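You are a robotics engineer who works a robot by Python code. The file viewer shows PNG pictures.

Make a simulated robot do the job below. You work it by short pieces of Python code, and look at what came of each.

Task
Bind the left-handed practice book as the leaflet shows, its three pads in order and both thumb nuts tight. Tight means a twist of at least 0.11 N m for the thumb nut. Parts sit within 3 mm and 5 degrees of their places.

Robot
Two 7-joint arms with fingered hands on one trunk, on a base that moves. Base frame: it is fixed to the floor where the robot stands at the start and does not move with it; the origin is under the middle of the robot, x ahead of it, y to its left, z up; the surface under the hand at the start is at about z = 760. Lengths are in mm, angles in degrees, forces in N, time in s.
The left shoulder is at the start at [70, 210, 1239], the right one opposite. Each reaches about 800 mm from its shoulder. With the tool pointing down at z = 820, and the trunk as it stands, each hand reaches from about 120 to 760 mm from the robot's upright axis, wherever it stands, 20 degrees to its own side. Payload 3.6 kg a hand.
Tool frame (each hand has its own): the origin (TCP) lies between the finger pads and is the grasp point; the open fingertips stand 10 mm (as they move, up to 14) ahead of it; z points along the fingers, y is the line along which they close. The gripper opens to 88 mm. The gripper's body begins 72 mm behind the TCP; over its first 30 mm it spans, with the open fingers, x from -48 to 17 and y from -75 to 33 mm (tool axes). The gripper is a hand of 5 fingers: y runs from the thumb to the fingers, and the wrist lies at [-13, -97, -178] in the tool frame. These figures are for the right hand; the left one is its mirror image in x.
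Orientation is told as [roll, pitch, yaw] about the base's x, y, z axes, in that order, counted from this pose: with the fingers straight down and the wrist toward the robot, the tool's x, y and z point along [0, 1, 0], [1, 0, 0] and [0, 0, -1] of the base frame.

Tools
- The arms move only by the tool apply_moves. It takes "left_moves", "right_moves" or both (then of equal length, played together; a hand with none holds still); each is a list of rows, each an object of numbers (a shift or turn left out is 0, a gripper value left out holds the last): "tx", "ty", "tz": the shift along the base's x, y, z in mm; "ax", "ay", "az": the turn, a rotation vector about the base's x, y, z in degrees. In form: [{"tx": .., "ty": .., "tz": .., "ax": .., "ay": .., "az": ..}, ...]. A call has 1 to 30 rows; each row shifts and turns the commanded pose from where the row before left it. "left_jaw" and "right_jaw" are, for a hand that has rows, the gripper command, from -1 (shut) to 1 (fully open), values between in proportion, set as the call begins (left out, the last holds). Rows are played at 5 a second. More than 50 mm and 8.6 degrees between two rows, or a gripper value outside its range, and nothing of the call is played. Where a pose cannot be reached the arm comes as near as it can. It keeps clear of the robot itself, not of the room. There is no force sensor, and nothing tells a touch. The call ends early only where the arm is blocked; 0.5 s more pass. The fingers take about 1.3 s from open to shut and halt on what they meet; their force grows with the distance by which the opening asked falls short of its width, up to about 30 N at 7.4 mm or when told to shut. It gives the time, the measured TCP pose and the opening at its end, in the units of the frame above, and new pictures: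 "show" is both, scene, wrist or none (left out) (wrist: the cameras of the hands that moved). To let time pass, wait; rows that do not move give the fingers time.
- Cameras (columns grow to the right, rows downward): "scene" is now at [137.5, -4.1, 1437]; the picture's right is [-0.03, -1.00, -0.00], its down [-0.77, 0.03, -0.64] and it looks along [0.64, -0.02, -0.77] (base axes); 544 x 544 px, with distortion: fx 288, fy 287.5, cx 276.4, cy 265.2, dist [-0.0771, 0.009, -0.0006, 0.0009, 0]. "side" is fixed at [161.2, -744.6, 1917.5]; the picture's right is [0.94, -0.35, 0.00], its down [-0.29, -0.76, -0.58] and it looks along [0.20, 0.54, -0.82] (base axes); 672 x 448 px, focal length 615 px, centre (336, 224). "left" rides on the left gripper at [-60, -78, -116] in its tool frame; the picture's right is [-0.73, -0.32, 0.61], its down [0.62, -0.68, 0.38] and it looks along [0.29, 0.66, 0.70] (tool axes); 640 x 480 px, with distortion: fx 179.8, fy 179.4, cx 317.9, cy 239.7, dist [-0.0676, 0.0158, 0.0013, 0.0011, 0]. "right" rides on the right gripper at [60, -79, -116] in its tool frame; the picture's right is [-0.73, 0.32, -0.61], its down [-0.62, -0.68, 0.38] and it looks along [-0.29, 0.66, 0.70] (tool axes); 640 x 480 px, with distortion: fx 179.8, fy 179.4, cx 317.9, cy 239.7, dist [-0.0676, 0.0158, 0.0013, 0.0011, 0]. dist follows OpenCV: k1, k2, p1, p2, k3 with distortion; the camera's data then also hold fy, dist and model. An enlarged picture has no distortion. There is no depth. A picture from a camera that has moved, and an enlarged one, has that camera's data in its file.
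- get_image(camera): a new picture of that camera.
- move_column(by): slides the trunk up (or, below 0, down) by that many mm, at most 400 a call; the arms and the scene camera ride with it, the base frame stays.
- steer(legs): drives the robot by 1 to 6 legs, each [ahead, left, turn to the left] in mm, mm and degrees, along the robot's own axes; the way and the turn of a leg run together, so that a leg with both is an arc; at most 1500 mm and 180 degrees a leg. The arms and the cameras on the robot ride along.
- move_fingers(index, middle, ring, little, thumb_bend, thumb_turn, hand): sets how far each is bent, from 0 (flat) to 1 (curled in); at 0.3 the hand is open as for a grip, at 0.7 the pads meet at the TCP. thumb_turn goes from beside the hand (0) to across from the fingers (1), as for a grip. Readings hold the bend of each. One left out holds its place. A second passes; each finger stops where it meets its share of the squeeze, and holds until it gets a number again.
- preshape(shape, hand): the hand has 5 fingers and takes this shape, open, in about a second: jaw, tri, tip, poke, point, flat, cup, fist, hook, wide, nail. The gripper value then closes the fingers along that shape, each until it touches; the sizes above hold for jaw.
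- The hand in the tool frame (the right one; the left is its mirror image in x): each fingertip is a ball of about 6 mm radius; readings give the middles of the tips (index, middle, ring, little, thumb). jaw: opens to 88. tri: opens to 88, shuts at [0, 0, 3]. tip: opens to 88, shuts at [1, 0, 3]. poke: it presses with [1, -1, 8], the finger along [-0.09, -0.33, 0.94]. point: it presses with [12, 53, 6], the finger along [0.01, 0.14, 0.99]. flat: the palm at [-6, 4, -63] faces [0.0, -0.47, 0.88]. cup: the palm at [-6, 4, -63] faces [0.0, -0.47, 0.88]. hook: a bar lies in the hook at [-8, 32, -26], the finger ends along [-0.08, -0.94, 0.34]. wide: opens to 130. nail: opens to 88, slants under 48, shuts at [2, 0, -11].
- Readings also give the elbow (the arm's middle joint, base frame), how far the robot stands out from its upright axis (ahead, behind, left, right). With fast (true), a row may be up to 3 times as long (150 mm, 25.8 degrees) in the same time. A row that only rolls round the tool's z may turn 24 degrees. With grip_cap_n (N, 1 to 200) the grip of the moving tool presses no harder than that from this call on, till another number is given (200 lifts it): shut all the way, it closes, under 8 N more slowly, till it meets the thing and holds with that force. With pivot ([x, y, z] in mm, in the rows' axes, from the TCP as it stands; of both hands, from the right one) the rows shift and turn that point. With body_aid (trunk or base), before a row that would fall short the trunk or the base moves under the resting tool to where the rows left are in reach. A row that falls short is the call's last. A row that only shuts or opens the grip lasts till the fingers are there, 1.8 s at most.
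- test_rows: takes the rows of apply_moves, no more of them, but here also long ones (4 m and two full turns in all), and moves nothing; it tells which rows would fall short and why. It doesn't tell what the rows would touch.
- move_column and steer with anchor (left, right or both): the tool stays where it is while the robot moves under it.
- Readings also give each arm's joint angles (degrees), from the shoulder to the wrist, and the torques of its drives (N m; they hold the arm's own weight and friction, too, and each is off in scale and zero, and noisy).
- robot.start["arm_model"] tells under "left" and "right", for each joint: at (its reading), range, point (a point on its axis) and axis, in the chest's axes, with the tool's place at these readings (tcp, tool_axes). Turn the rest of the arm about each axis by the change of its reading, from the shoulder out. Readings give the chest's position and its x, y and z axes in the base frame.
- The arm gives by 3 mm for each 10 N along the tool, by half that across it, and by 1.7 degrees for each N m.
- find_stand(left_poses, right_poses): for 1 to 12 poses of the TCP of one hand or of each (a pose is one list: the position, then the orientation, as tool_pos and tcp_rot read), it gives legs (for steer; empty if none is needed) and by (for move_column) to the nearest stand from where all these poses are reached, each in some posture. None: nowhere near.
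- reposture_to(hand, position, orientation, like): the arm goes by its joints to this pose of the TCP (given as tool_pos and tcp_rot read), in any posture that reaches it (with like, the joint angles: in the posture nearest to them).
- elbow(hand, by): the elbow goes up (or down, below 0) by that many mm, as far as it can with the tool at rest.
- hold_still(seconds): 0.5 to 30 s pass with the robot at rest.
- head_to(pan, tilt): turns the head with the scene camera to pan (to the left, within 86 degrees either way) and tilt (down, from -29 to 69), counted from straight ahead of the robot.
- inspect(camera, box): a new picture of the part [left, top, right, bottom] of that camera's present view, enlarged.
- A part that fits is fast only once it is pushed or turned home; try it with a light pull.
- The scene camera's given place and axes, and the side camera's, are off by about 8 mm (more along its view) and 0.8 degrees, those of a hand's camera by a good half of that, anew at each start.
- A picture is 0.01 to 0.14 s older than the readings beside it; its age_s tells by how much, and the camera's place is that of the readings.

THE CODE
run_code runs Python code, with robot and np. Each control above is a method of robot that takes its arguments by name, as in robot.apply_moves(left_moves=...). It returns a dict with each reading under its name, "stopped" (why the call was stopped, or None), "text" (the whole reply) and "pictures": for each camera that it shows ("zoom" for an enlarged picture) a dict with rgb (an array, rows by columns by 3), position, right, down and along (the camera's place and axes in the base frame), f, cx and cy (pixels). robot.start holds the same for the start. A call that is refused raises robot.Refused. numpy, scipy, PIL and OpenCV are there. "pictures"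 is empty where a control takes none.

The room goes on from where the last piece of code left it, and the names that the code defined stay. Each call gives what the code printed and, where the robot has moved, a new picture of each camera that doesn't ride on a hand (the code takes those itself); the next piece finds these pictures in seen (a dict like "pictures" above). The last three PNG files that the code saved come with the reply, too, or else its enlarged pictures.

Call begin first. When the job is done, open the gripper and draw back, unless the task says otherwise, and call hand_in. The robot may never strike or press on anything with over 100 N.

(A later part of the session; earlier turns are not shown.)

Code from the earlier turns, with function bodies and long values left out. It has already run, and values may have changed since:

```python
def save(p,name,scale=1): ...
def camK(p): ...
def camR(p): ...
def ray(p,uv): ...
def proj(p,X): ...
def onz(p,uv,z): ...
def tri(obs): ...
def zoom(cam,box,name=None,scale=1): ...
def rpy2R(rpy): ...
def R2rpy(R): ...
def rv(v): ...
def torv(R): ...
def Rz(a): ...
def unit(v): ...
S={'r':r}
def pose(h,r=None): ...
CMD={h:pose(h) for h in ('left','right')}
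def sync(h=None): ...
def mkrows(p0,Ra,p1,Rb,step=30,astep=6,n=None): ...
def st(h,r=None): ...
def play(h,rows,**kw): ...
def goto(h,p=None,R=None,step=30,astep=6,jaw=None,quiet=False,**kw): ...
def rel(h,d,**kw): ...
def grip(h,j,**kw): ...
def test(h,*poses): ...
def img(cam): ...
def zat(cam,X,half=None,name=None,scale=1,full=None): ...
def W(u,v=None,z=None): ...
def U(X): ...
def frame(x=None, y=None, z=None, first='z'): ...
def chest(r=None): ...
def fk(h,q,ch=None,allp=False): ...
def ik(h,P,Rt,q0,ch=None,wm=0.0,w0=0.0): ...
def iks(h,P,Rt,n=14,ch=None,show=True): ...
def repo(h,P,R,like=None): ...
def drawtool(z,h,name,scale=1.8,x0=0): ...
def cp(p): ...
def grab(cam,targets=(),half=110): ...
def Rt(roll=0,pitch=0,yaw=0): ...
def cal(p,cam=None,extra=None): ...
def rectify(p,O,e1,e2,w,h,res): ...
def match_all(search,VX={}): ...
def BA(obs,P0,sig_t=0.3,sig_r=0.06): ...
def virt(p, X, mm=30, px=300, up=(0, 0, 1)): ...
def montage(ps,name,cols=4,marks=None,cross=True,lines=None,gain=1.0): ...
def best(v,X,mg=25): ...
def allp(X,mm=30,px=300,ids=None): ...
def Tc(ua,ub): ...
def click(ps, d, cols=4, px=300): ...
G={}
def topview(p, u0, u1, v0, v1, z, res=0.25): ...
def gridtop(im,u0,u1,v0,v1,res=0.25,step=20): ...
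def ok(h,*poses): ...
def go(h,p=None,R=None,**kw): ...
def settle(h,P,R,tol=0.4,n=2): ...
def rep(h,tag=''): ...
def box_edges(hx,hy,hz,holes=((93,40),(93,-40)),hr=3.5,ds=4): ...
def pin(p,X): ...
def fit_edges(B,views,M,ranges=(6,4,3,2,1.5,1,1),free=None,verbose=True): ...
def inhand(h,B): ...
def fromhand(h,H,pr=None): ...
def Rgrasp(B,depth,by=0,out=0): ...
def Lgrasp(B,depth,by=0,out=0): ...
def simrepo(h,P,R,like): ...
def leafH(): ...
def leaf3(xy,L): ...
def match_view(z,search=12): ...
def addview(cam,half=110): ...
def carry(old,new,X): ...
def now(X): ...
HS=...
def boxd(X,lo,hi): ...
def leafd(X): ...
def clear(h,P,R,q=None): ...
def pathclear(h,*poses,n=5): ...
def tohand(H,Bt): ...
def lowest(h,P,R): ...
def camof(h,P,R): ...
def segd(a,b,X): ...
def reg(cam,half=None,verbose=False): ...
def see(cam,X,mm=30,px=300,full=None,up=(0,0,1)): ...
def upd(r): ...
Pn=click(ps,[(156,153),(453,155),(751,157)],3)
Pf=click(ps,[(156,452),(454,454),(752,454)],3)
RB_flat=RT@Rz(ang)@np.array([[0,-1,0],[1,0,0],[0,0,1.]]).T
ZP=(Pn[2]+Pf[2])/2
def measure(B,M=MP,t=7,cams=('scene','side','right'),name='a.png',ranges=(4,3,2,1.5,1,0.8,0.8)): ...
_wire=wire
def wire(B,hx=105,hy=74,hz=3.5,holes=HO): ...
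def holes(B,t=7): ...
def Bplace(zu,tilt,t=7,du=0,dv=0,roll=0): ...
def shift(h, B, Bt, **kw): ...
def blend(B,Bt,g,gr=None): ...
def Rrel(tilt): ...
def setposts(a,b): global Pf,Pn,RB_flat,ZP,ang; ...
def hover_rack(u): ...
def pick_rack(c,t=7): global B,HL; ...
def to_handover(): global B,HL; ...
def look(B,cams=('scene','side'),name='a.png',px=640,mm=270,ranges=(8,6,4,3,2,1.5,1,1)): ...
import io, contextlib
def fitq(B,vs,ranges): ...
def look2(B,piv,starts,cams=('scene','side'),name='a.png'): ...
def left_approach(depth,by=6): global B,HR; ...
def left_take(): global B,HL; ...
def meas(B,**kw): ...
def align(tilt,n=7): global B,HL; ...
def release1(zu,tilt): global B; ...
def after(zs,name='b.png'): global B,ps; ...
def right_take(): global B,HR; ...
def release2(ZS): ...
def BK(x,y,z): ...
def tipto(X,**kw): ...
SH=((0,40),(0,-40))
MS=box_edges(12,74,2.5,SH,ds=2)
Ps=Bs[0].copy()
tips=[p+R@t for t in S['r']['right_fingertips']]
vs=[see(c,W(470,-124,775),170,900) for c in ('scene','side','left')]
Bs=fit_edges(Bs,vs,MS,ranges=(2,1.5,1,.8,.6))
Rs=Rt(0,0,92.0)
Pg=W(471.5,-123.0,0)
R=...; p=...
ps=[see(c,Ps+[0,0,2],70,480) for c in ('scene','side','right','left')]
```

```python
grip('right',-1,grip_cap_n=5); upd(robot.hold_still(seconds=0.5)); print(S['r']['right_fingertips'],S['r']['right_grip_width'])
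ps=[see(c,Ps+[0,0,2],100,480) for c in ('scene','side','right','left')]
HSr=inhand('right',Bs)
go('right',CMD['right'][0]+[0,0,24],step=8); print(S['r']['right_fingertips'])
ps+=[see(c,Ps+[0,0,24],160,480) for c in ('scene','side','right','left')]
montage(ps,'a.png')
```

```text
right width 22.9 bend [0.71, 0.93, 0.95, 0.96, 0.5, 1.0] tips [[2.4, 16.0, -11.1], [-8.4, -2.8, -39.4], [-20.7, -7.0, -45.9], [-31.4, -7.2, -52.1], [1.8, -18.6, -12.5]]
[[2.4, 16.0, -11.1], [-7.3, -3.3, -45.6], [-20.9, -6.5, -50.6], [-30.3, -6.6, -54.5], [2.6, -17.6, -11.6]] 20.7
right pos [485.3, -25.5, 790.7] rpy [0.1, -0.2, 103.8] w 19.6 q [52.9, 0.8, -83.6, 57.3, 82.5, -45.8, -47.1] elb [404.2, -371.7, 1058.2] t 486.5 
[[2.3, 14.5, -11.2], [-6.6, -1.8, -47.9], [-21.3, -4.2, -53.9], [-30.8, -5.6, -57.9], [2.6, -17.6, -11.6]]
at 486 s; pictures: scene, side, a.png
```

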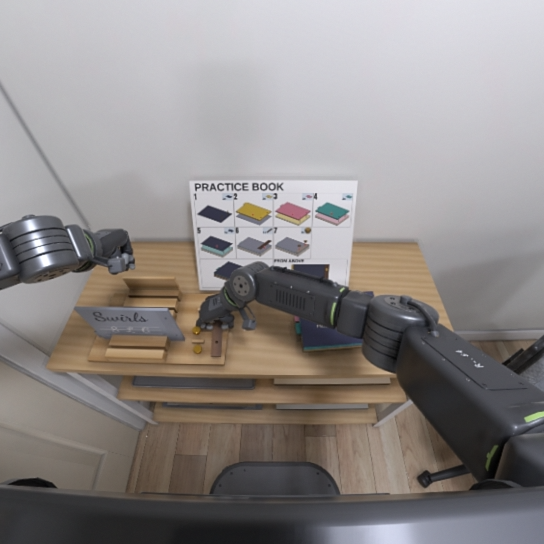

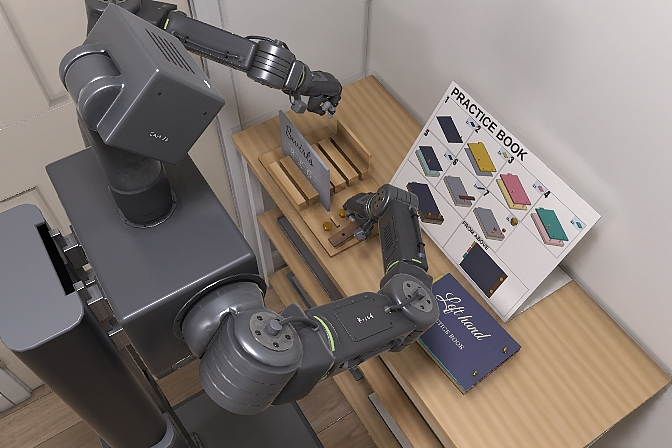

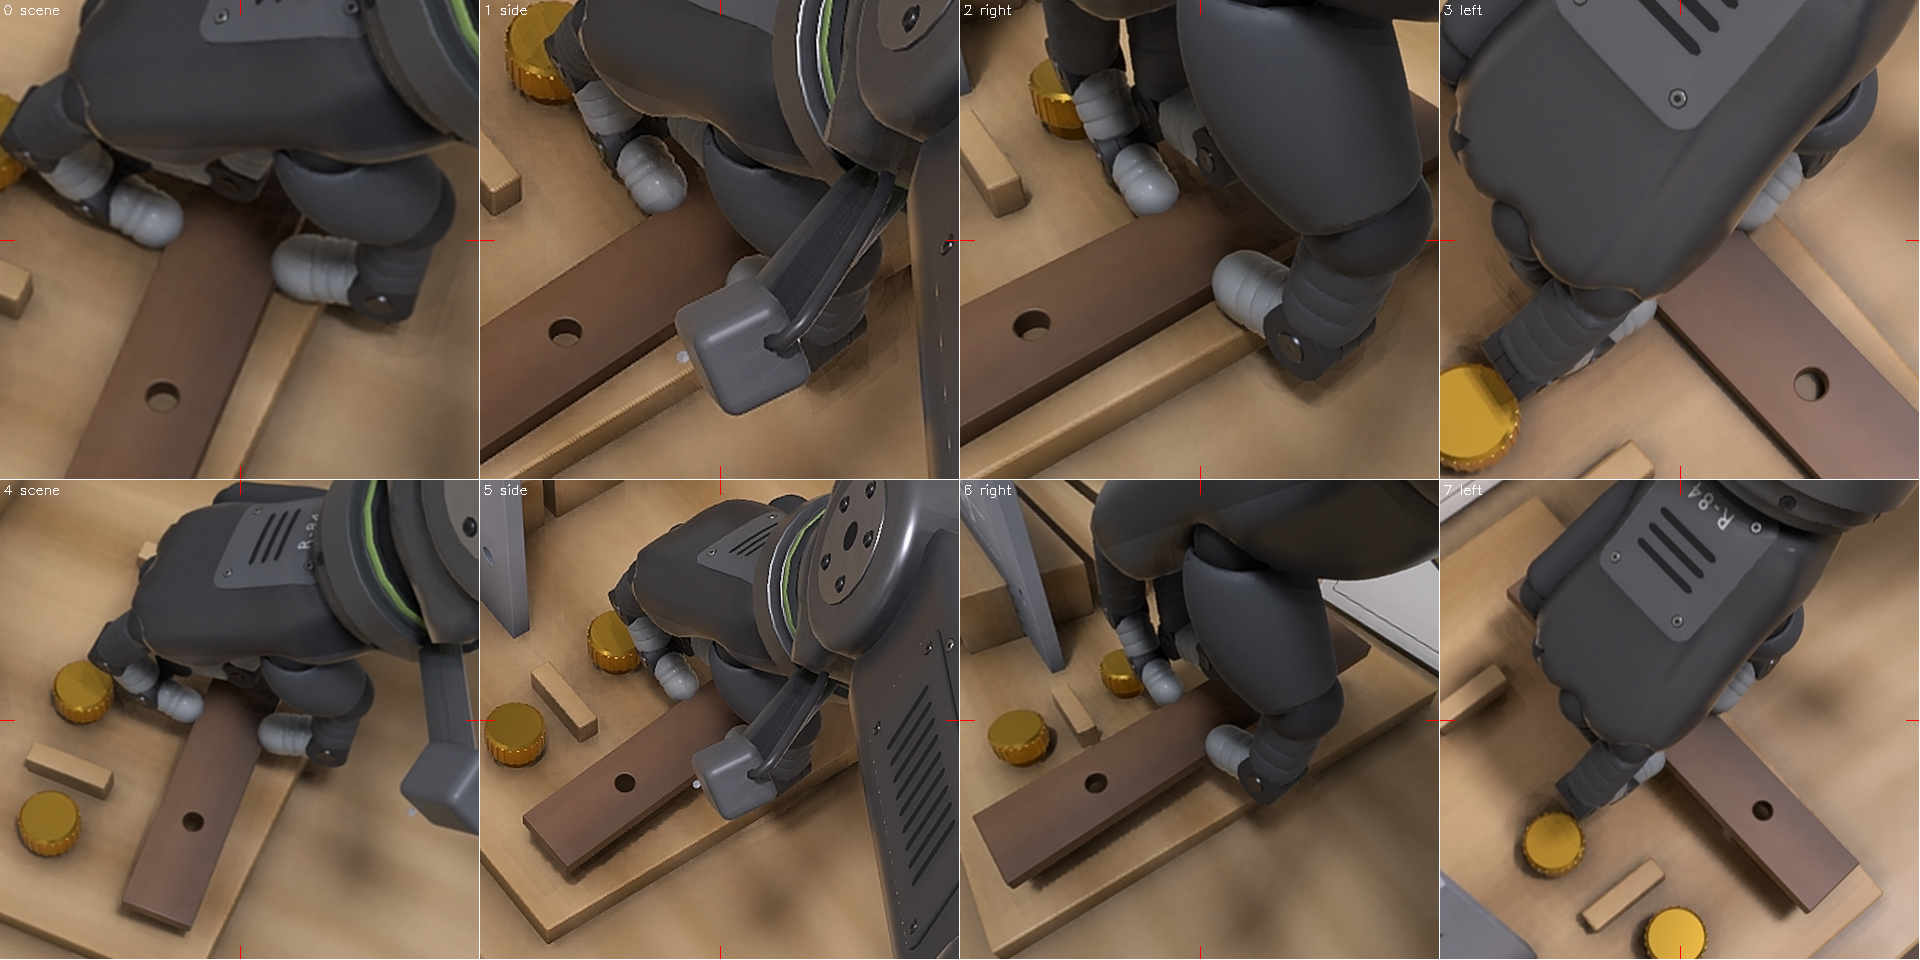

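```python
def fitS(B,starts=((0,0,0),),cams=('scene','side','right','left'),name='a.png',ranges=(6,4,3,2,1.5,1,.8),doreg=()):
    for c in doreg: reg(c)
    vs=[see(c,B[0],180,900) for c in cams]; out=[]
    for w in starts:
        s=io.StringIO()
        with contextlib.redirect_stdout(s): b=fit_edges((B[0],B[1]@rv(w)),vs,MS,ranges=ranges)
        x=s.getvalue().split(); out.append((int(x[2])*float(x[4]),b,s.getvalue()))
    sc,b,tx=max(out,key=lambda o:o[0]); print([round(o[0]) for o in out],tx.strip(),'rot',torv(RB_flat.T@b[1]).round(1))
    if name: montage([virt(v['src'],B[0],170,640 if len(cams)<4 else 490) for v in vs],name,lines=_wire(b,12,74,2.5,SH),marks=[Pn,Pf])
    return b
Bs=fitS(fromhand('right',HSr),[(a,0,0) for a in (0,5,10,15)]); HSr=inhand('right',Bs); print(HSr)
```

```text
[568, 554, 635, 528] fit n 847 inl 0.75 med 0.23 centre [ 470.75 -123.16  796.99] bx [ 0.06 -0.99 -0.12] by [0.99 0.04 0.09] rot [ 5.3  6.7 -1.3]
(array([-0.46, -0.59, -6.3 ]), array([[-0.02, -1.  ,  0.09],
       [-0.99,  0.01, -0.12],
       [ 0.11, -0.09, -0.99]]))
at 486 s; pictures: a.png
```

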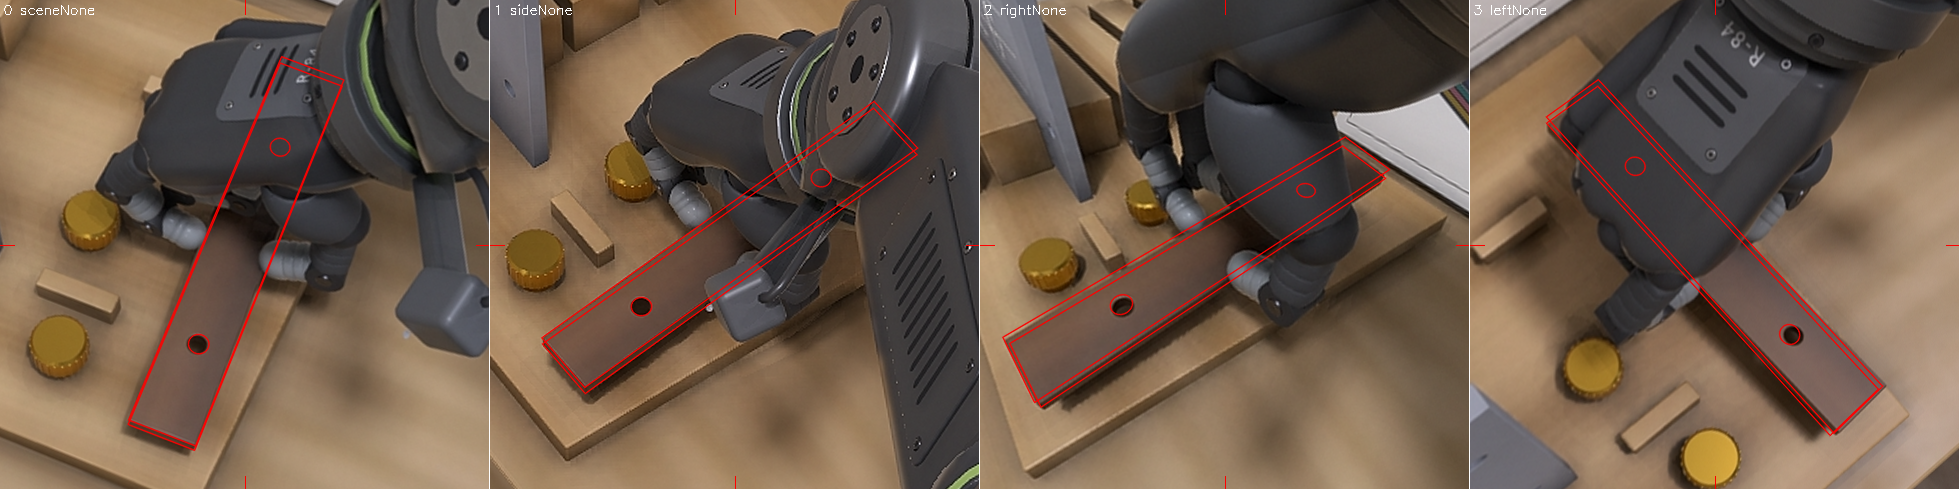

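```python
def Splace(zu,du=0,dv=0): 
    m=(Pn+Pf)/2; return np.array([m[0],m[1],zu+2.5])+RB_flat@[dv,du,0],RB_flat
Tt=tohand(HSr,Splace(ZP+20))
p,R=CMD['right']; T=[(p+[0,0,35],R),(Tt[0]+[0,0,8],Tt[1])]
ok('right',*T); pathclear('right',*T)
go('right',*T[0],step=10,quiet=True); go('right',*T[1],step=22,astep=3); print(S['r']['right_fingertips'])
Plc=W(500,-345,850); Rlc=Rt(0,0,-65)
go('left',W(480,-260,960),Rt(0,0,-45),step=45,astep=8,quiet=True); go('left',Plc,Rlc,step=35,astep=8)
Bs=fitS(fromhand('right',HSr),[(a,0,b) for a in (-6,0,6,12) for b in (-3,3)],doreg=('scene','left','right')); HSr=inhand('right',Bs); print(HSr,S['r']['right_fingertips'])
```

```text
right clear {'table': (56, 7), 'rack': (36, 7), 'tray': (32, 7)} q [ 56.  45. -76.  65. 106. -69. -83.]
right pos [600.3, -412.3, 828.1] rpy [5.3, 6.6, 105.3] w 19.4 q [54.7, 45.4, -73.6, 66.7, 103.6, -69.9, -81.7] elb [401.0, -603.9, 1113.4] t 492.1 
[[2.3, 14.5, -11.2], [-6.6, -1.8, -47.9], [-21.3, -4.2, -53.9], [-30.8, -5.6, -57.9], [1.5, -16.8, -10.6]]
left pos [559.5, -235.8, 847.6] rpy [0.2, 0.0, -53.0] w 0.0 q [75.4, 13.2, -109.9, 81.7, 66.6, -29.2, 16.9] elb [360.0, 65.7, 1151.8] t 496.4 
[790, 790, 790, 790, 798, 790, 540, 478] fit n 961 inl 0.83 med 0.15 centre [ 507.55 -524.67  832.3 ] bx [ 0.04 -1.   -0.04] by [ 1.    0.04 -0.02] rot [-0.9  2.  -2. ]
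(array([-0.39, -0.55, -4.62]), array([[ 0.01, -1.  ,  0.07],
       [-0.99, -0.02, -0.15],
       [ 0.15, -0.07, -0.99]])) [[2.3, 14.5, -11.2], [-6.6, -1.8, -47.9], [-21.3, -4.2, -53.9], [-30.8, -5.6, -57.9], [1.5, -16.8, -10.6]]
at 496 s; pictures: scene, side, a.png
```

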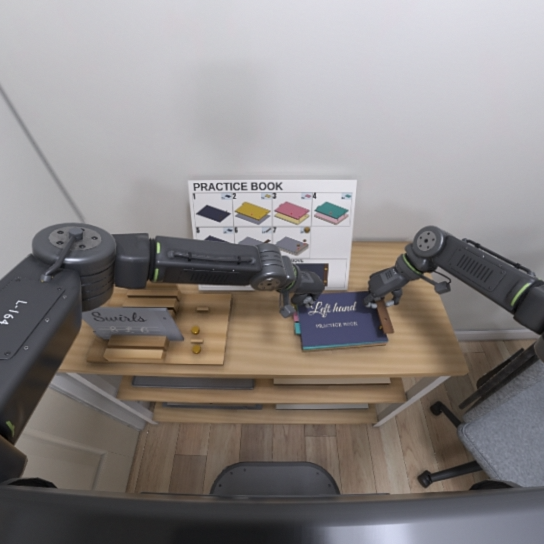

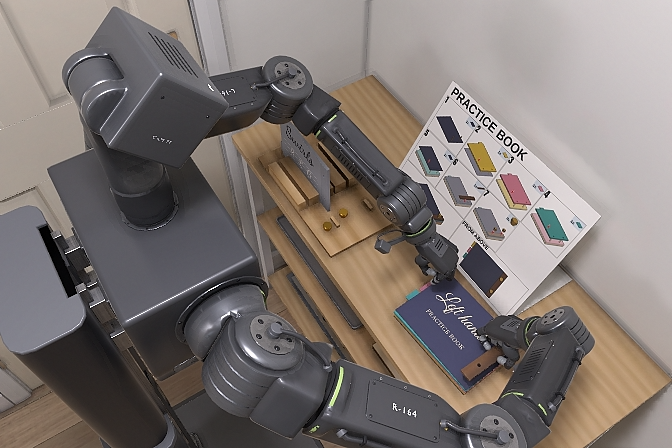

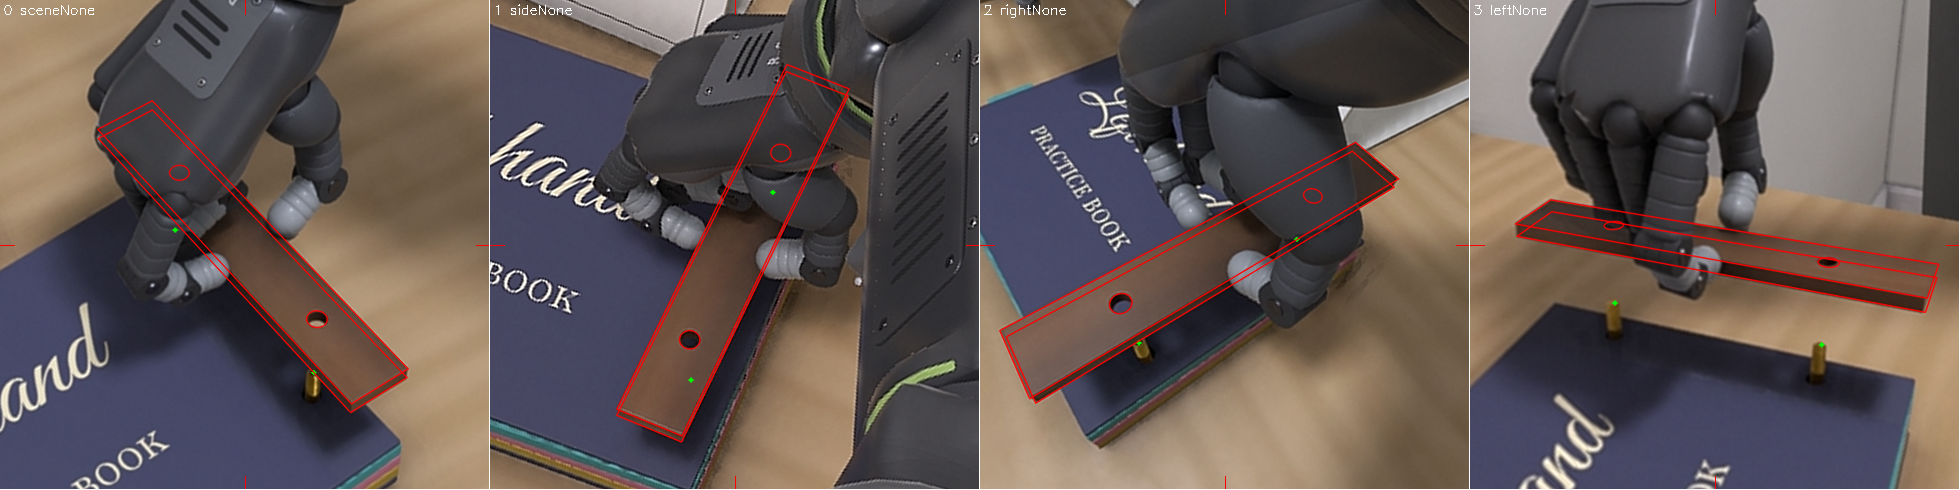

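```python
def holesS(B): return np.array([RB_flat.T@(B[0]+B[1]@[0,s*40,-2.5]-P) for s,P in((-1,Pn),(1,Pf))])
def blendS(B,Bt,g,gr): return B[0]+(Bt[0]-B[0])*g, rv(torv(Bt[1]@B[1].T)*gr)@B[1]
def measS(B):
    b=fitS(B,doreg=('scene','left','right'),ranges=(3,2,1.5,1,.8,.6)); print('   holes',holesS(b).round(2).tolist(),inhand('right',b)[0]); return b
Bs=shift('right',Bs,blendS(Bs,Splace(ZP+7),1,0.9),step=6); Bs=measS(Bs)
for k in range(5):
    hh=holesS(Bs)
    if np.abs(hh[:,:2]).max()<0.7 and hh[:,2].max()<5.5: print('aligned'); break
    Bs=shift('right',Bs,blendS(Bs,Splace(ZP+3),0.7,0.6),step=1.5); upd(robot.hold_still(seconds=0.5)); Bs=measS(Bs)
HSr=inhand('right',Bs)
```

```text
[708] fit n 919 inl 0.77 med 0.21 centre [ 507.16 -521.86  811.1 ] bx [ 0.09 -1.   -0.  ] by [1.   0.09 0.  ] rot [0.1 0.  1.1]
   holes [[-0.76, -0.53, 6.22], [-2.34, -0.38, 6.19]] [-1.73 -0.77 -5.59]
[790] fit n 929 inl 0.85 med 0.15 centre [ 507.54 -522.4   810.22] bx [ 0.1  -0.99 -0.  ] by [0.99 0.1  0.01] rot [0.6 0.2 1.4]
   holes [[0.01, -0.16, 4.95], [-2.0, -0.02, 5.7]] [-1.76 -0.19 -5.7 ]
[764] fit n 910 inl 0.84 med 0.18 centre [ 508.05 -523.28  808.21] bx [ 0.08 -1.    0.  ] by [ 1.    0.08 -0.  ] rot [-0.  -0.2  0.6]
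   holes [[0.33, 0.25, 3.38], [-0.46, 0.41, 3.25]] [-0.45  0.97 -5.48]
aligned
at 501 s; pictures: scene, side, a.png
```

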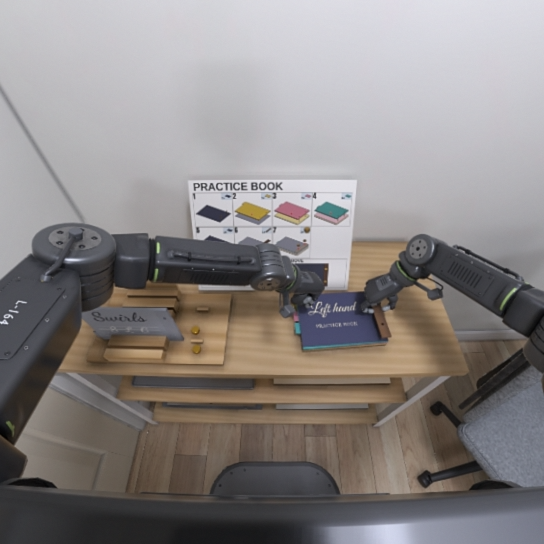

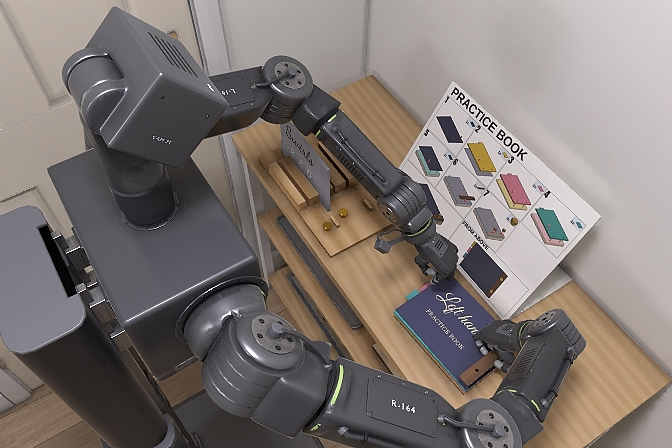

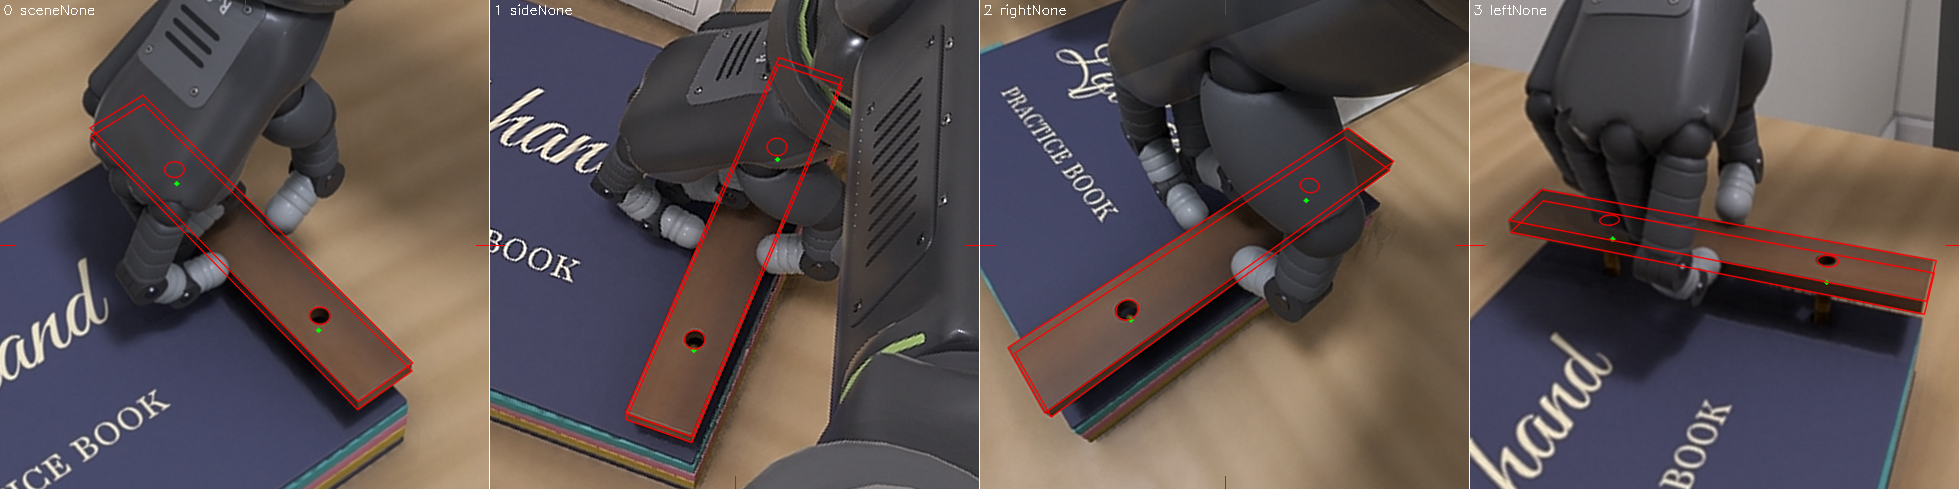

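```python
rel('right',[0,0,-9],step=2,quiet=True); upd(robot.hold_still(seconds=0.5))
Bs=measS(fromhand('right',HSr)); HSr=inhand('right',Bs)
```

```text
[783] fit n 910 inl 0.86 med 0.16 centre [ 508.72 -522.98  799.69] bx [ 0.08 -1.    0.01] by [1.   0.08 0.  ] rot [ 0.1 -0.3  0.6]
   holes [[0.13, 0.94, -5.21], [-0.75, 1.11, -5.19]] [-0.61 -0.21 -6.11]
at 503 s; pictures: scene, side, a.png
```

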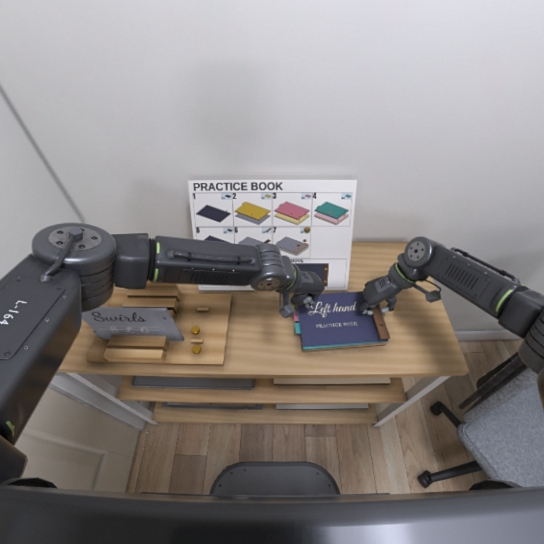

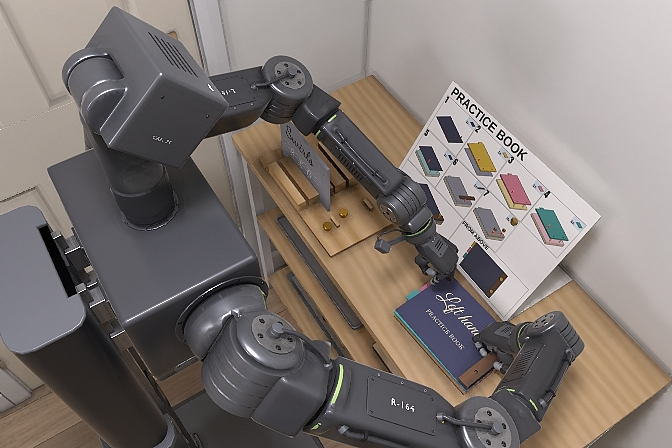

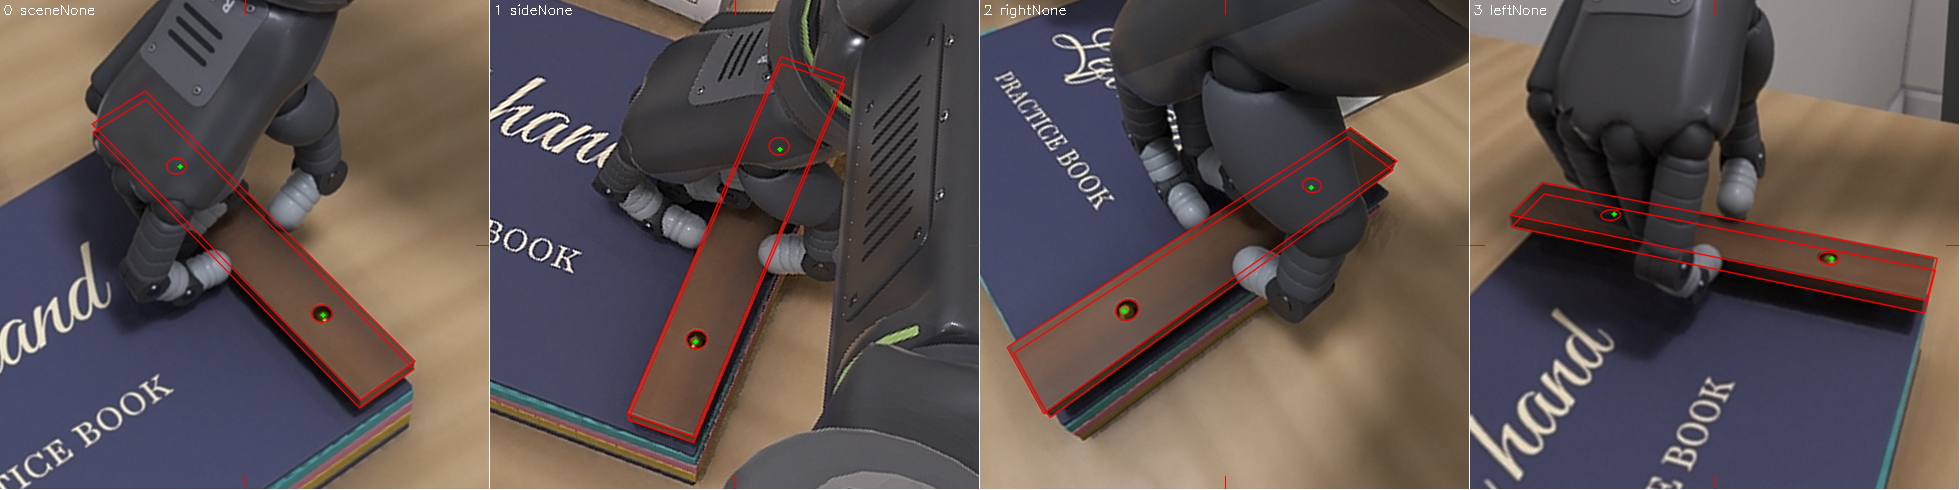

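```python
rel('right',W(-0.7,-0.2,-7.5),step=2,quiet=True)
grip('right',-0.25,grip_cap_n=200)
go('right',CMD['right'][0]+[0,0,60],step=10,quiet=True)
go('right',W(500,-600,900),Rt(0,0,60),step=30,astep=8)
Bs=fitS(Splace(787),doreg=('scene','left','right'),ranges=(3,2,1.5,1,.8,.6)); print(holesS(Bs))
ps=[see(c,X,30) for X in (Pn,Pf) for c in ('scene','side','right','left') ]; montage(ps,'b.png',marks=[Pn,Pf],cols=4)
```

```text
right width 32.6 bend [0.64, 0.93, 0.96, 0.96, 0.44, 1.0] tips [[1.1, 22.6, -10.3], [-7.4, -2.6, -40.3], [-21.1, -7.0, -46.7], [-30.3, -6.8, -52.4], [1.5, -23.8, -11.2]]
right pos [609.8, -487.0, 899.8] rpy [-0.1, -0.1, 71.6] w 32.6 q [48.3, 69.1, -65.2, 88.5, 107.5, -50.1, -56.9] elb [327.8, -696.9, 1161.4] t 509.1 
[1108] fit n 1166 inl 0.95 med 0.10 centre [ 507.28 -523.69  790.14] bx [ 0.07 -1.    0.  ] by [1.   0.07 0.  ] rot [ 0.  -0.2  0. ]
[[  0.32  -0.55 -14.73]
 [  0.26  -0.38 -14.79]]
at 509 s; pictures: scene, side, a.png, b.png
```

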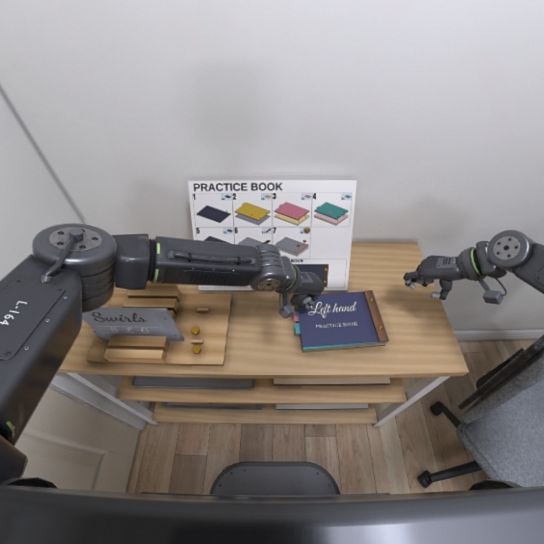

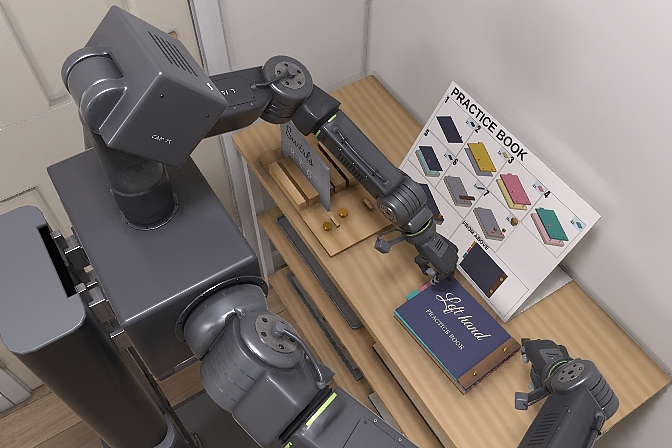

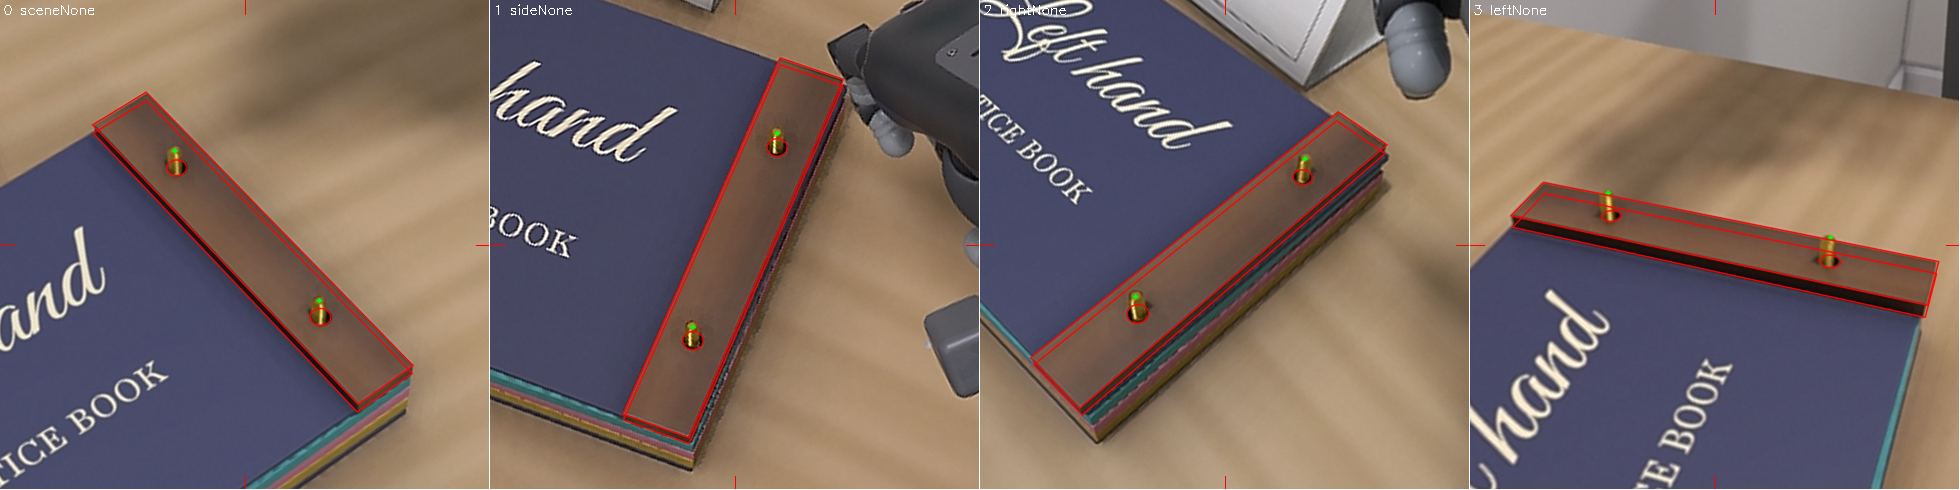

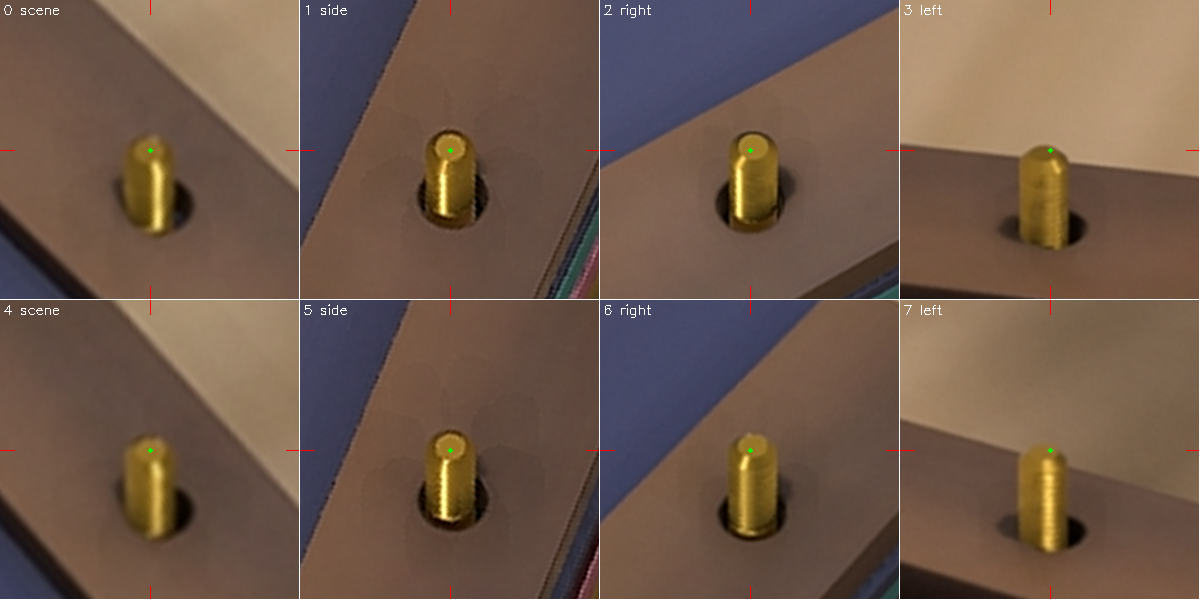

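```python
def cyl_edges(R,z0,z1,n=48):
    E=[]
    for t in np.arange(n)*2*np.pi/n:
        r=np.array([np.cos(t),np.sin(t),0]); tg=np.array([-np.sin(t),np.cos(t),0])
        E.append((r*R+[0,0,z1],tg,np.array([0,0,1.]),r)); E.append((r*R+[0,0,z0],tg,np.array([0,0,-1.]),r))
    return [np.array(x) for x in zip(*E)]
def circ(c,R,z,Rm=np.eye(3)):
    t=np.linspace(0,2*np.pi,49); return np.c_[R*np.cos(t),R*np.sin(t),t*0+z]@Rm.T+c
N1=now(G['nut1']); N2=now(G['nut2'])
p1=allp(N1+[0,0,-5],36,450,ids=(0,1,5,6,8,10)); 
montage(p1,'a.png',cols=3,lines=[circ(N1,10,0),circ(N1,11,-1),circ(N1,11,-8),circ(N1,7.5,-12.5)])
print(U(N1),U(N2))
def yawrange(P,ch=None):
    q0,e,mg=ik('right',P,Rt(0,0,0),np.array([50,60,-84,93,31,-39,61.]),ch,wm=2); out={0:(q0,mg)}
    for sg in (1,-1):
        q=q0
        for a in range(15,181,15):
            q,e,mg=ik('right',P,Rt(0,0,sg*a),q,ch,wm=2,w0=0.02)
            if e>1.5: break
            out[sg*a]=(q,mg)
    for a in sorted(out):
        if a%30==0: print(a,out[a][0].round(0),round(out[a][1]),U(fk('right',out[a][0],ch,True)[2][3]).round(0),{k:v for k,v in clear('right',P,Rt(0,0,a),out[a][0]).items() if v[0]<30})
yawrange(Pf+[0,0,5]); yawrange(Pn+[0,0,5])
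```

```text
[469.06 -65.51 783.1 ] [419.07 -76.56 781.09]
-120 [  80.   12. -138.   47.  103.  -81.  156.] 0 [ 373. -514. 1169.] {'leaf': (16, 5)}
-90 [  82.   21. -131.   68.   75.  -77.  149.] 4 [ 365. -560. 1181.] {}
-60 [  72.   35. -112.   83.   43.  -77.  129.] 4 [ 328. -624. 1150.] {}
-30 [ 47.  45. -78.  91.  20. -69.  91.] 12 [ 255. -669. 1087.] {}
0 [ 42.  51. -70.  92.  27. -47.  58.] 34 [ 227. -692. 1088.] {}
30 [ 46.  53. -74.  84.  63. -31.   4.] 50 [ 231. -700. 1105.] {}
60 [ 44.  47. -62.  70.  96. -47. -57.] 34 [ 244. -678. 1087.] {}
90 [ 55.  38. -73.  50. 112. -67. -95.] 14 [ 292. -640. 1100.] {}
-90 [  86.   28. -137.   91.   70.  -77.  165.] 4 [ 356. -596. 1204.] {}
-60 [  76.   41. -122.  102.   40.  -81.  143.] 0 [ 312. -656. 1168.] {}
-30 [ 36.  54. -73. 109.  13. -75.  96.] 6 [ 204. -703. 1083.] {}
0 [ 30.  60. -66. 108.  18. -50.  67.] 31 [ 175. -725. 1097.] {}
30 [ 38.  64. -74. 102.  47. -29.  22.] 42 [ 181. -736. 1124.] {}
60 [ 36.  61. -65.  91.  93. -38. -49.] 43 [ 189. -726. 1109.] {}
90 [ 44.  54. -69.  78. 108. -59. -85.] 22 [ 225. -703. 1104.] {}
120 [  61.   46.  -92.   65.  119.  -72. -114.] 9 [ 282. -672. 1129.] {}
150 [  72.   36. -113.   57.  125.  -81. -139.] 0 [ 326. -628. 1152.] {}
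180 [  81.   26. -133.   57.  128.  -81. -161.] 0 [ 356. -585. 1177.] {}
at 509 s; pictures: a.png
```

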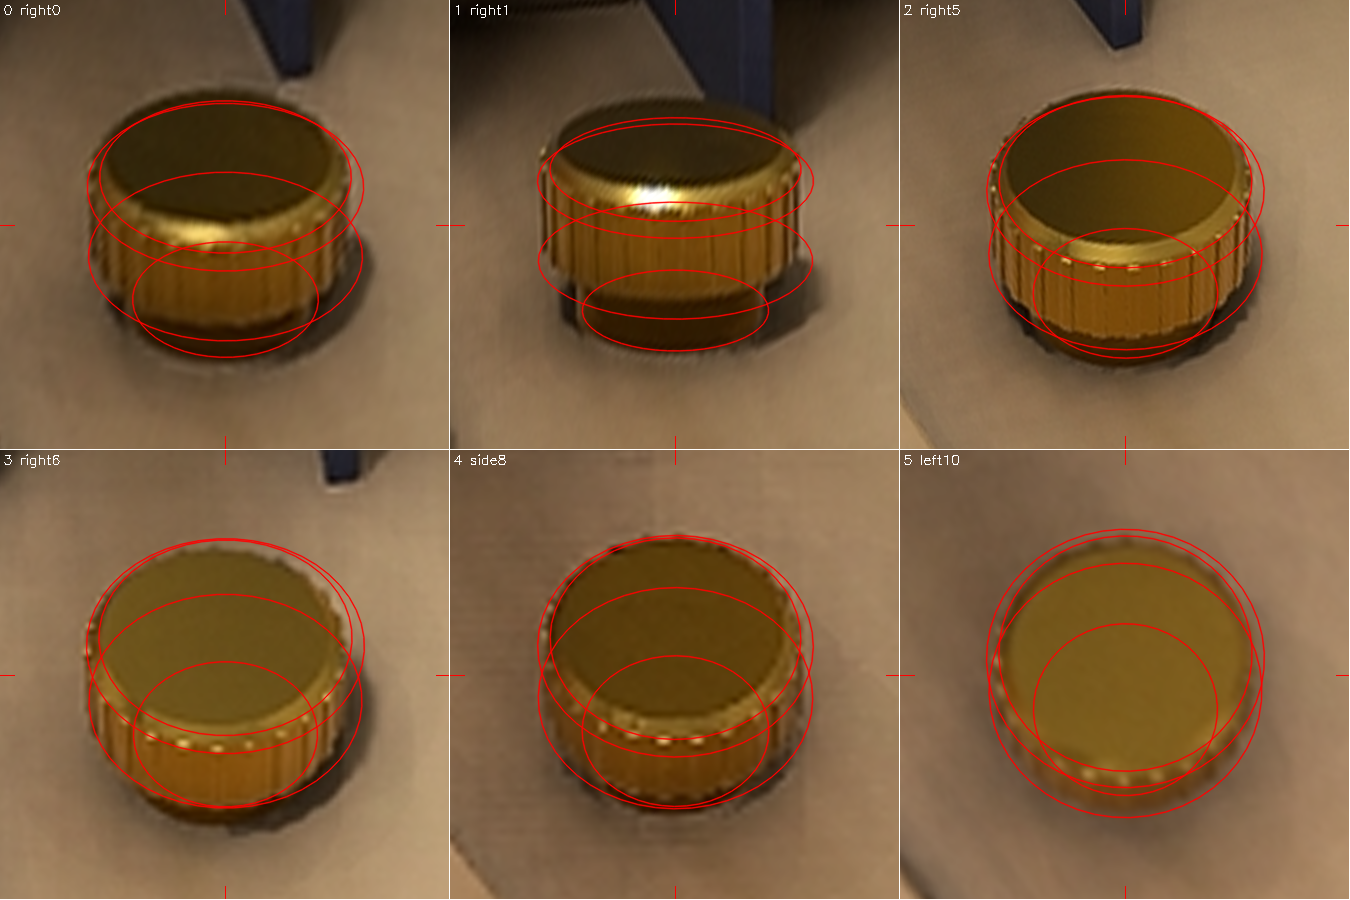

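```python
def left_park():
    go('left',W(480,-260,960),Rt(0,0,-45),step=40,astep=8,quiet=True); go('left',W(490,30,1030),Rt(0,-5,0),step=45,astep=8,quiet=True)
left_park()
for c in ('scene','left'): reg(c)
MNT=cyl_edges(9,0,0); MNT=[x[::2] for x in MNT]; MNT[3]=MNT[2]
def fitnut_top(N,cams,name='a.png',Rm=np.eye(3),ranges=(2,1.5,1,.7,.5)):
    vs=[see(c,N-Rm[:,2]*5,44,450) for c in cams]
    M=[np.vstack([a,b]) for a,b in zip(MNT,[x[1::2] for x in cyl_edges(10.1,-9,-9)])]; M[2][48:]=M[3][48:]
    b=fit_edges((N,Rm),vs,M,ranges=ranges,free=np.eye(6)[:3])
    if name: montage(vs,name,lines=[circ(b[0],9,0,Rm),circ(b[0],10.1,-1.2,Rm),circ(b[0],10.1,-9,Rm),circ(b[0],7.3,-14,Rm)])
    return b[0]
N1=fitnut_top(W(469,-65.5,784.5),('scene','side','left'),'a.png'); N2=fitnut_top(W(419,-76.5,784.5),('scene','side','left'),'b.png')
```

```text
fit n 206 inl 0.99 med 0.07 centre [468.1  -66.43 786.  ] bx [ 0.98 -0.2   0.  ] by [0.2  0.98 0.  ]
fit n 203 inl 0.98 med 0.09 centre [417.79 -78.12 786.11] bx [ 0.98 -0.2   0.  ] by [0.2  0.98 0.  ]
at 513 s; pictures: scene, side, a.png, b.png
```

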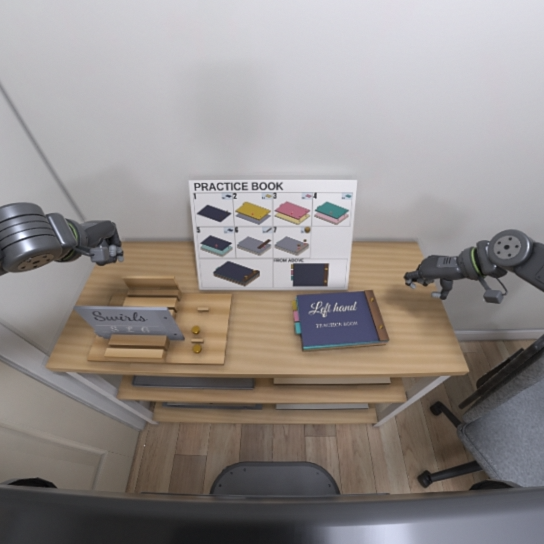

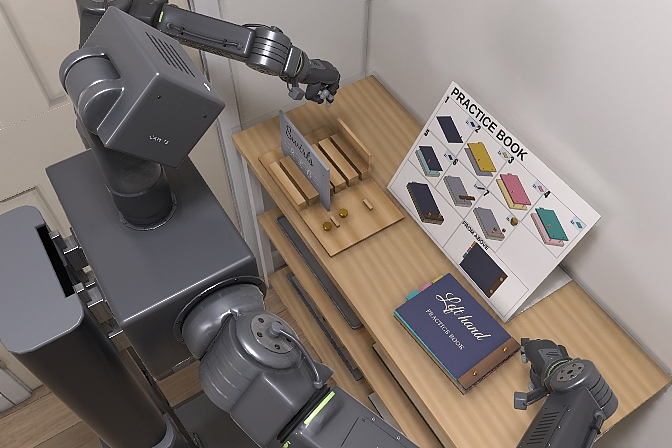

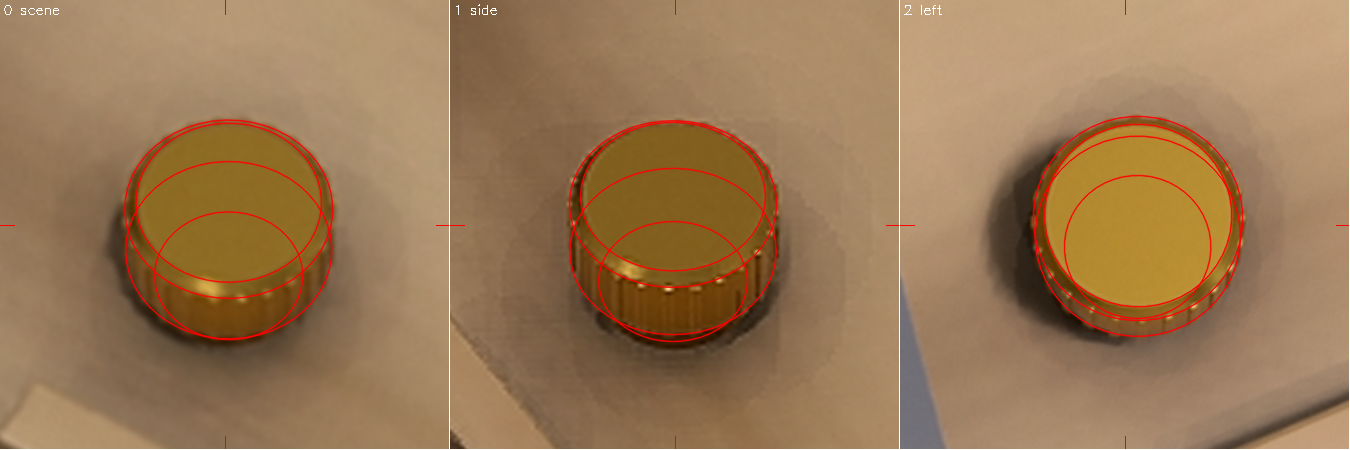

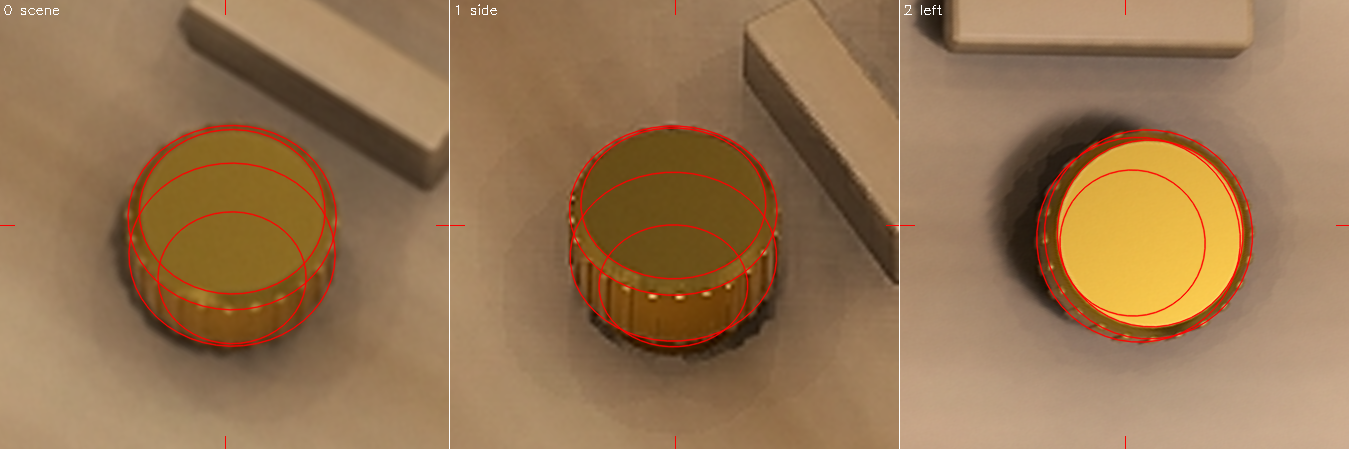

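```python
rep('right'); rep('left')
print(S['r']['text'])
```

```text
 meas [ 499.3  -599.24  899.7 ] cmd [ 500. -600.  900.] d [-0.7   0.76 -0.3 ] rot [-0.05 -0.09  0.  ] q [50.8, 69.4, -68.4, 88.3, 108.8, -49.5, -57.4] 513.0
 meas [ 490.72   32.29 1028.6 ] cmd [ 490.   30. 1030.] d [ 0.72  2.29 -1.4 ] rot [-0.3   0.   -0.03] q [88.8, 78.2, -97.4, 126.6, 48.5, -58.0, 61.4] 513.0
time: 513.0
left_tool_pos: [474.2, 130.3, 1028.6]
left_tcp_rot: [-0.3, -5.0, 11.6]
left_grip_width: 0.0
left_shape: poke
left_bend: [0.71, 0.93, 0.95, 0.96, 1.0, 1.0]
left_fingertips: [[-1.9, 0.7, 3.0], [8.0, -3.0, -40.4], [21.2, -6.3, -45.8], [31.8, -7.2, -52.2], [-4.5, -2.5, -35.2]]
left_joint angles: [88.8, 78.2, -97.4, 126.6, 48.5, -58.0, 61.4]
left_joint torques: [7.59, 1.56, 5.27, 0.38, -0.43, 0.06, 0.12]
left_elbow: [109.2, 272.4, 1237.1]
right_tool_pos: [609.6, -486.6, 899.7]
right_tcp_rot: [-0.1, 0.0, 71.6]
right_grip_width: 32.6
right_shape: nail
right_bend: [0.64, 0.93, 0.95, 0.96, 0.44, 1.0]
right_fingertips: [[1.1, 22.6, -10.3], [-7.4, -2.6, -40.3], [-21.1, -7.0, -46.7], [-30.3, -6.8, -52.4], [1.5, -23.8, -11.2]]
right_joint angles: [50.8, 69.4, -68.4, 88.3, 108.8, -49.5, -57.4]
right_joint torques: [9.53, 5.69, 5.49, 1.04, 0.22, 0.21, 0.04]
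right_elbow: [332.8, -697.6, 1164.6]
left joints allow a turn about the tool's z of: [140.0, -30.0]
trunk travel left (down, up): [-777.0, 163.0]
robot x, y, heading: [56.5, -256.7, 11.7]
stands out: [549.0, 267.0, 571.0, 552.0]
chest position: [58.6, -255.8, 1240.6]
chest axes: [[0.9791, 0.2035, -0.0022], [-0.2035, 0.9791, 0.0002], [0.0022, 0.0003, 1.0]]
head pan, tilt: [0.1, 50.0]
at 513 s; pictures: none, as the robot has not moved
```

```python
print(HS)
a=img('scene'); b=img('side')
save(np.hstack([a['rgb'][:448],b['rgb']]),'a.png')
reg('scene'); reg('side')
montage([see('scene',(N1+N2)/2,160,600),see('side',(N1+N2)/2,160,600)],'b.png')
```

```text
[((-13, -97, -178), 52), ((-13, -62, -130), 43), ((-13, -20, -100), 33), ((2, 28, -75), 12), ((-36, 22, -72), 12), ((66, -88, -126), 25), ((0, -30, -60), 15), ((-9, 38, -27), 8), ((5, 30, -30), 8), ((-23, 34, -30), 8), ((-36, 28, -38), 8)]
at 513 s; pictures: a.png, b.png
```

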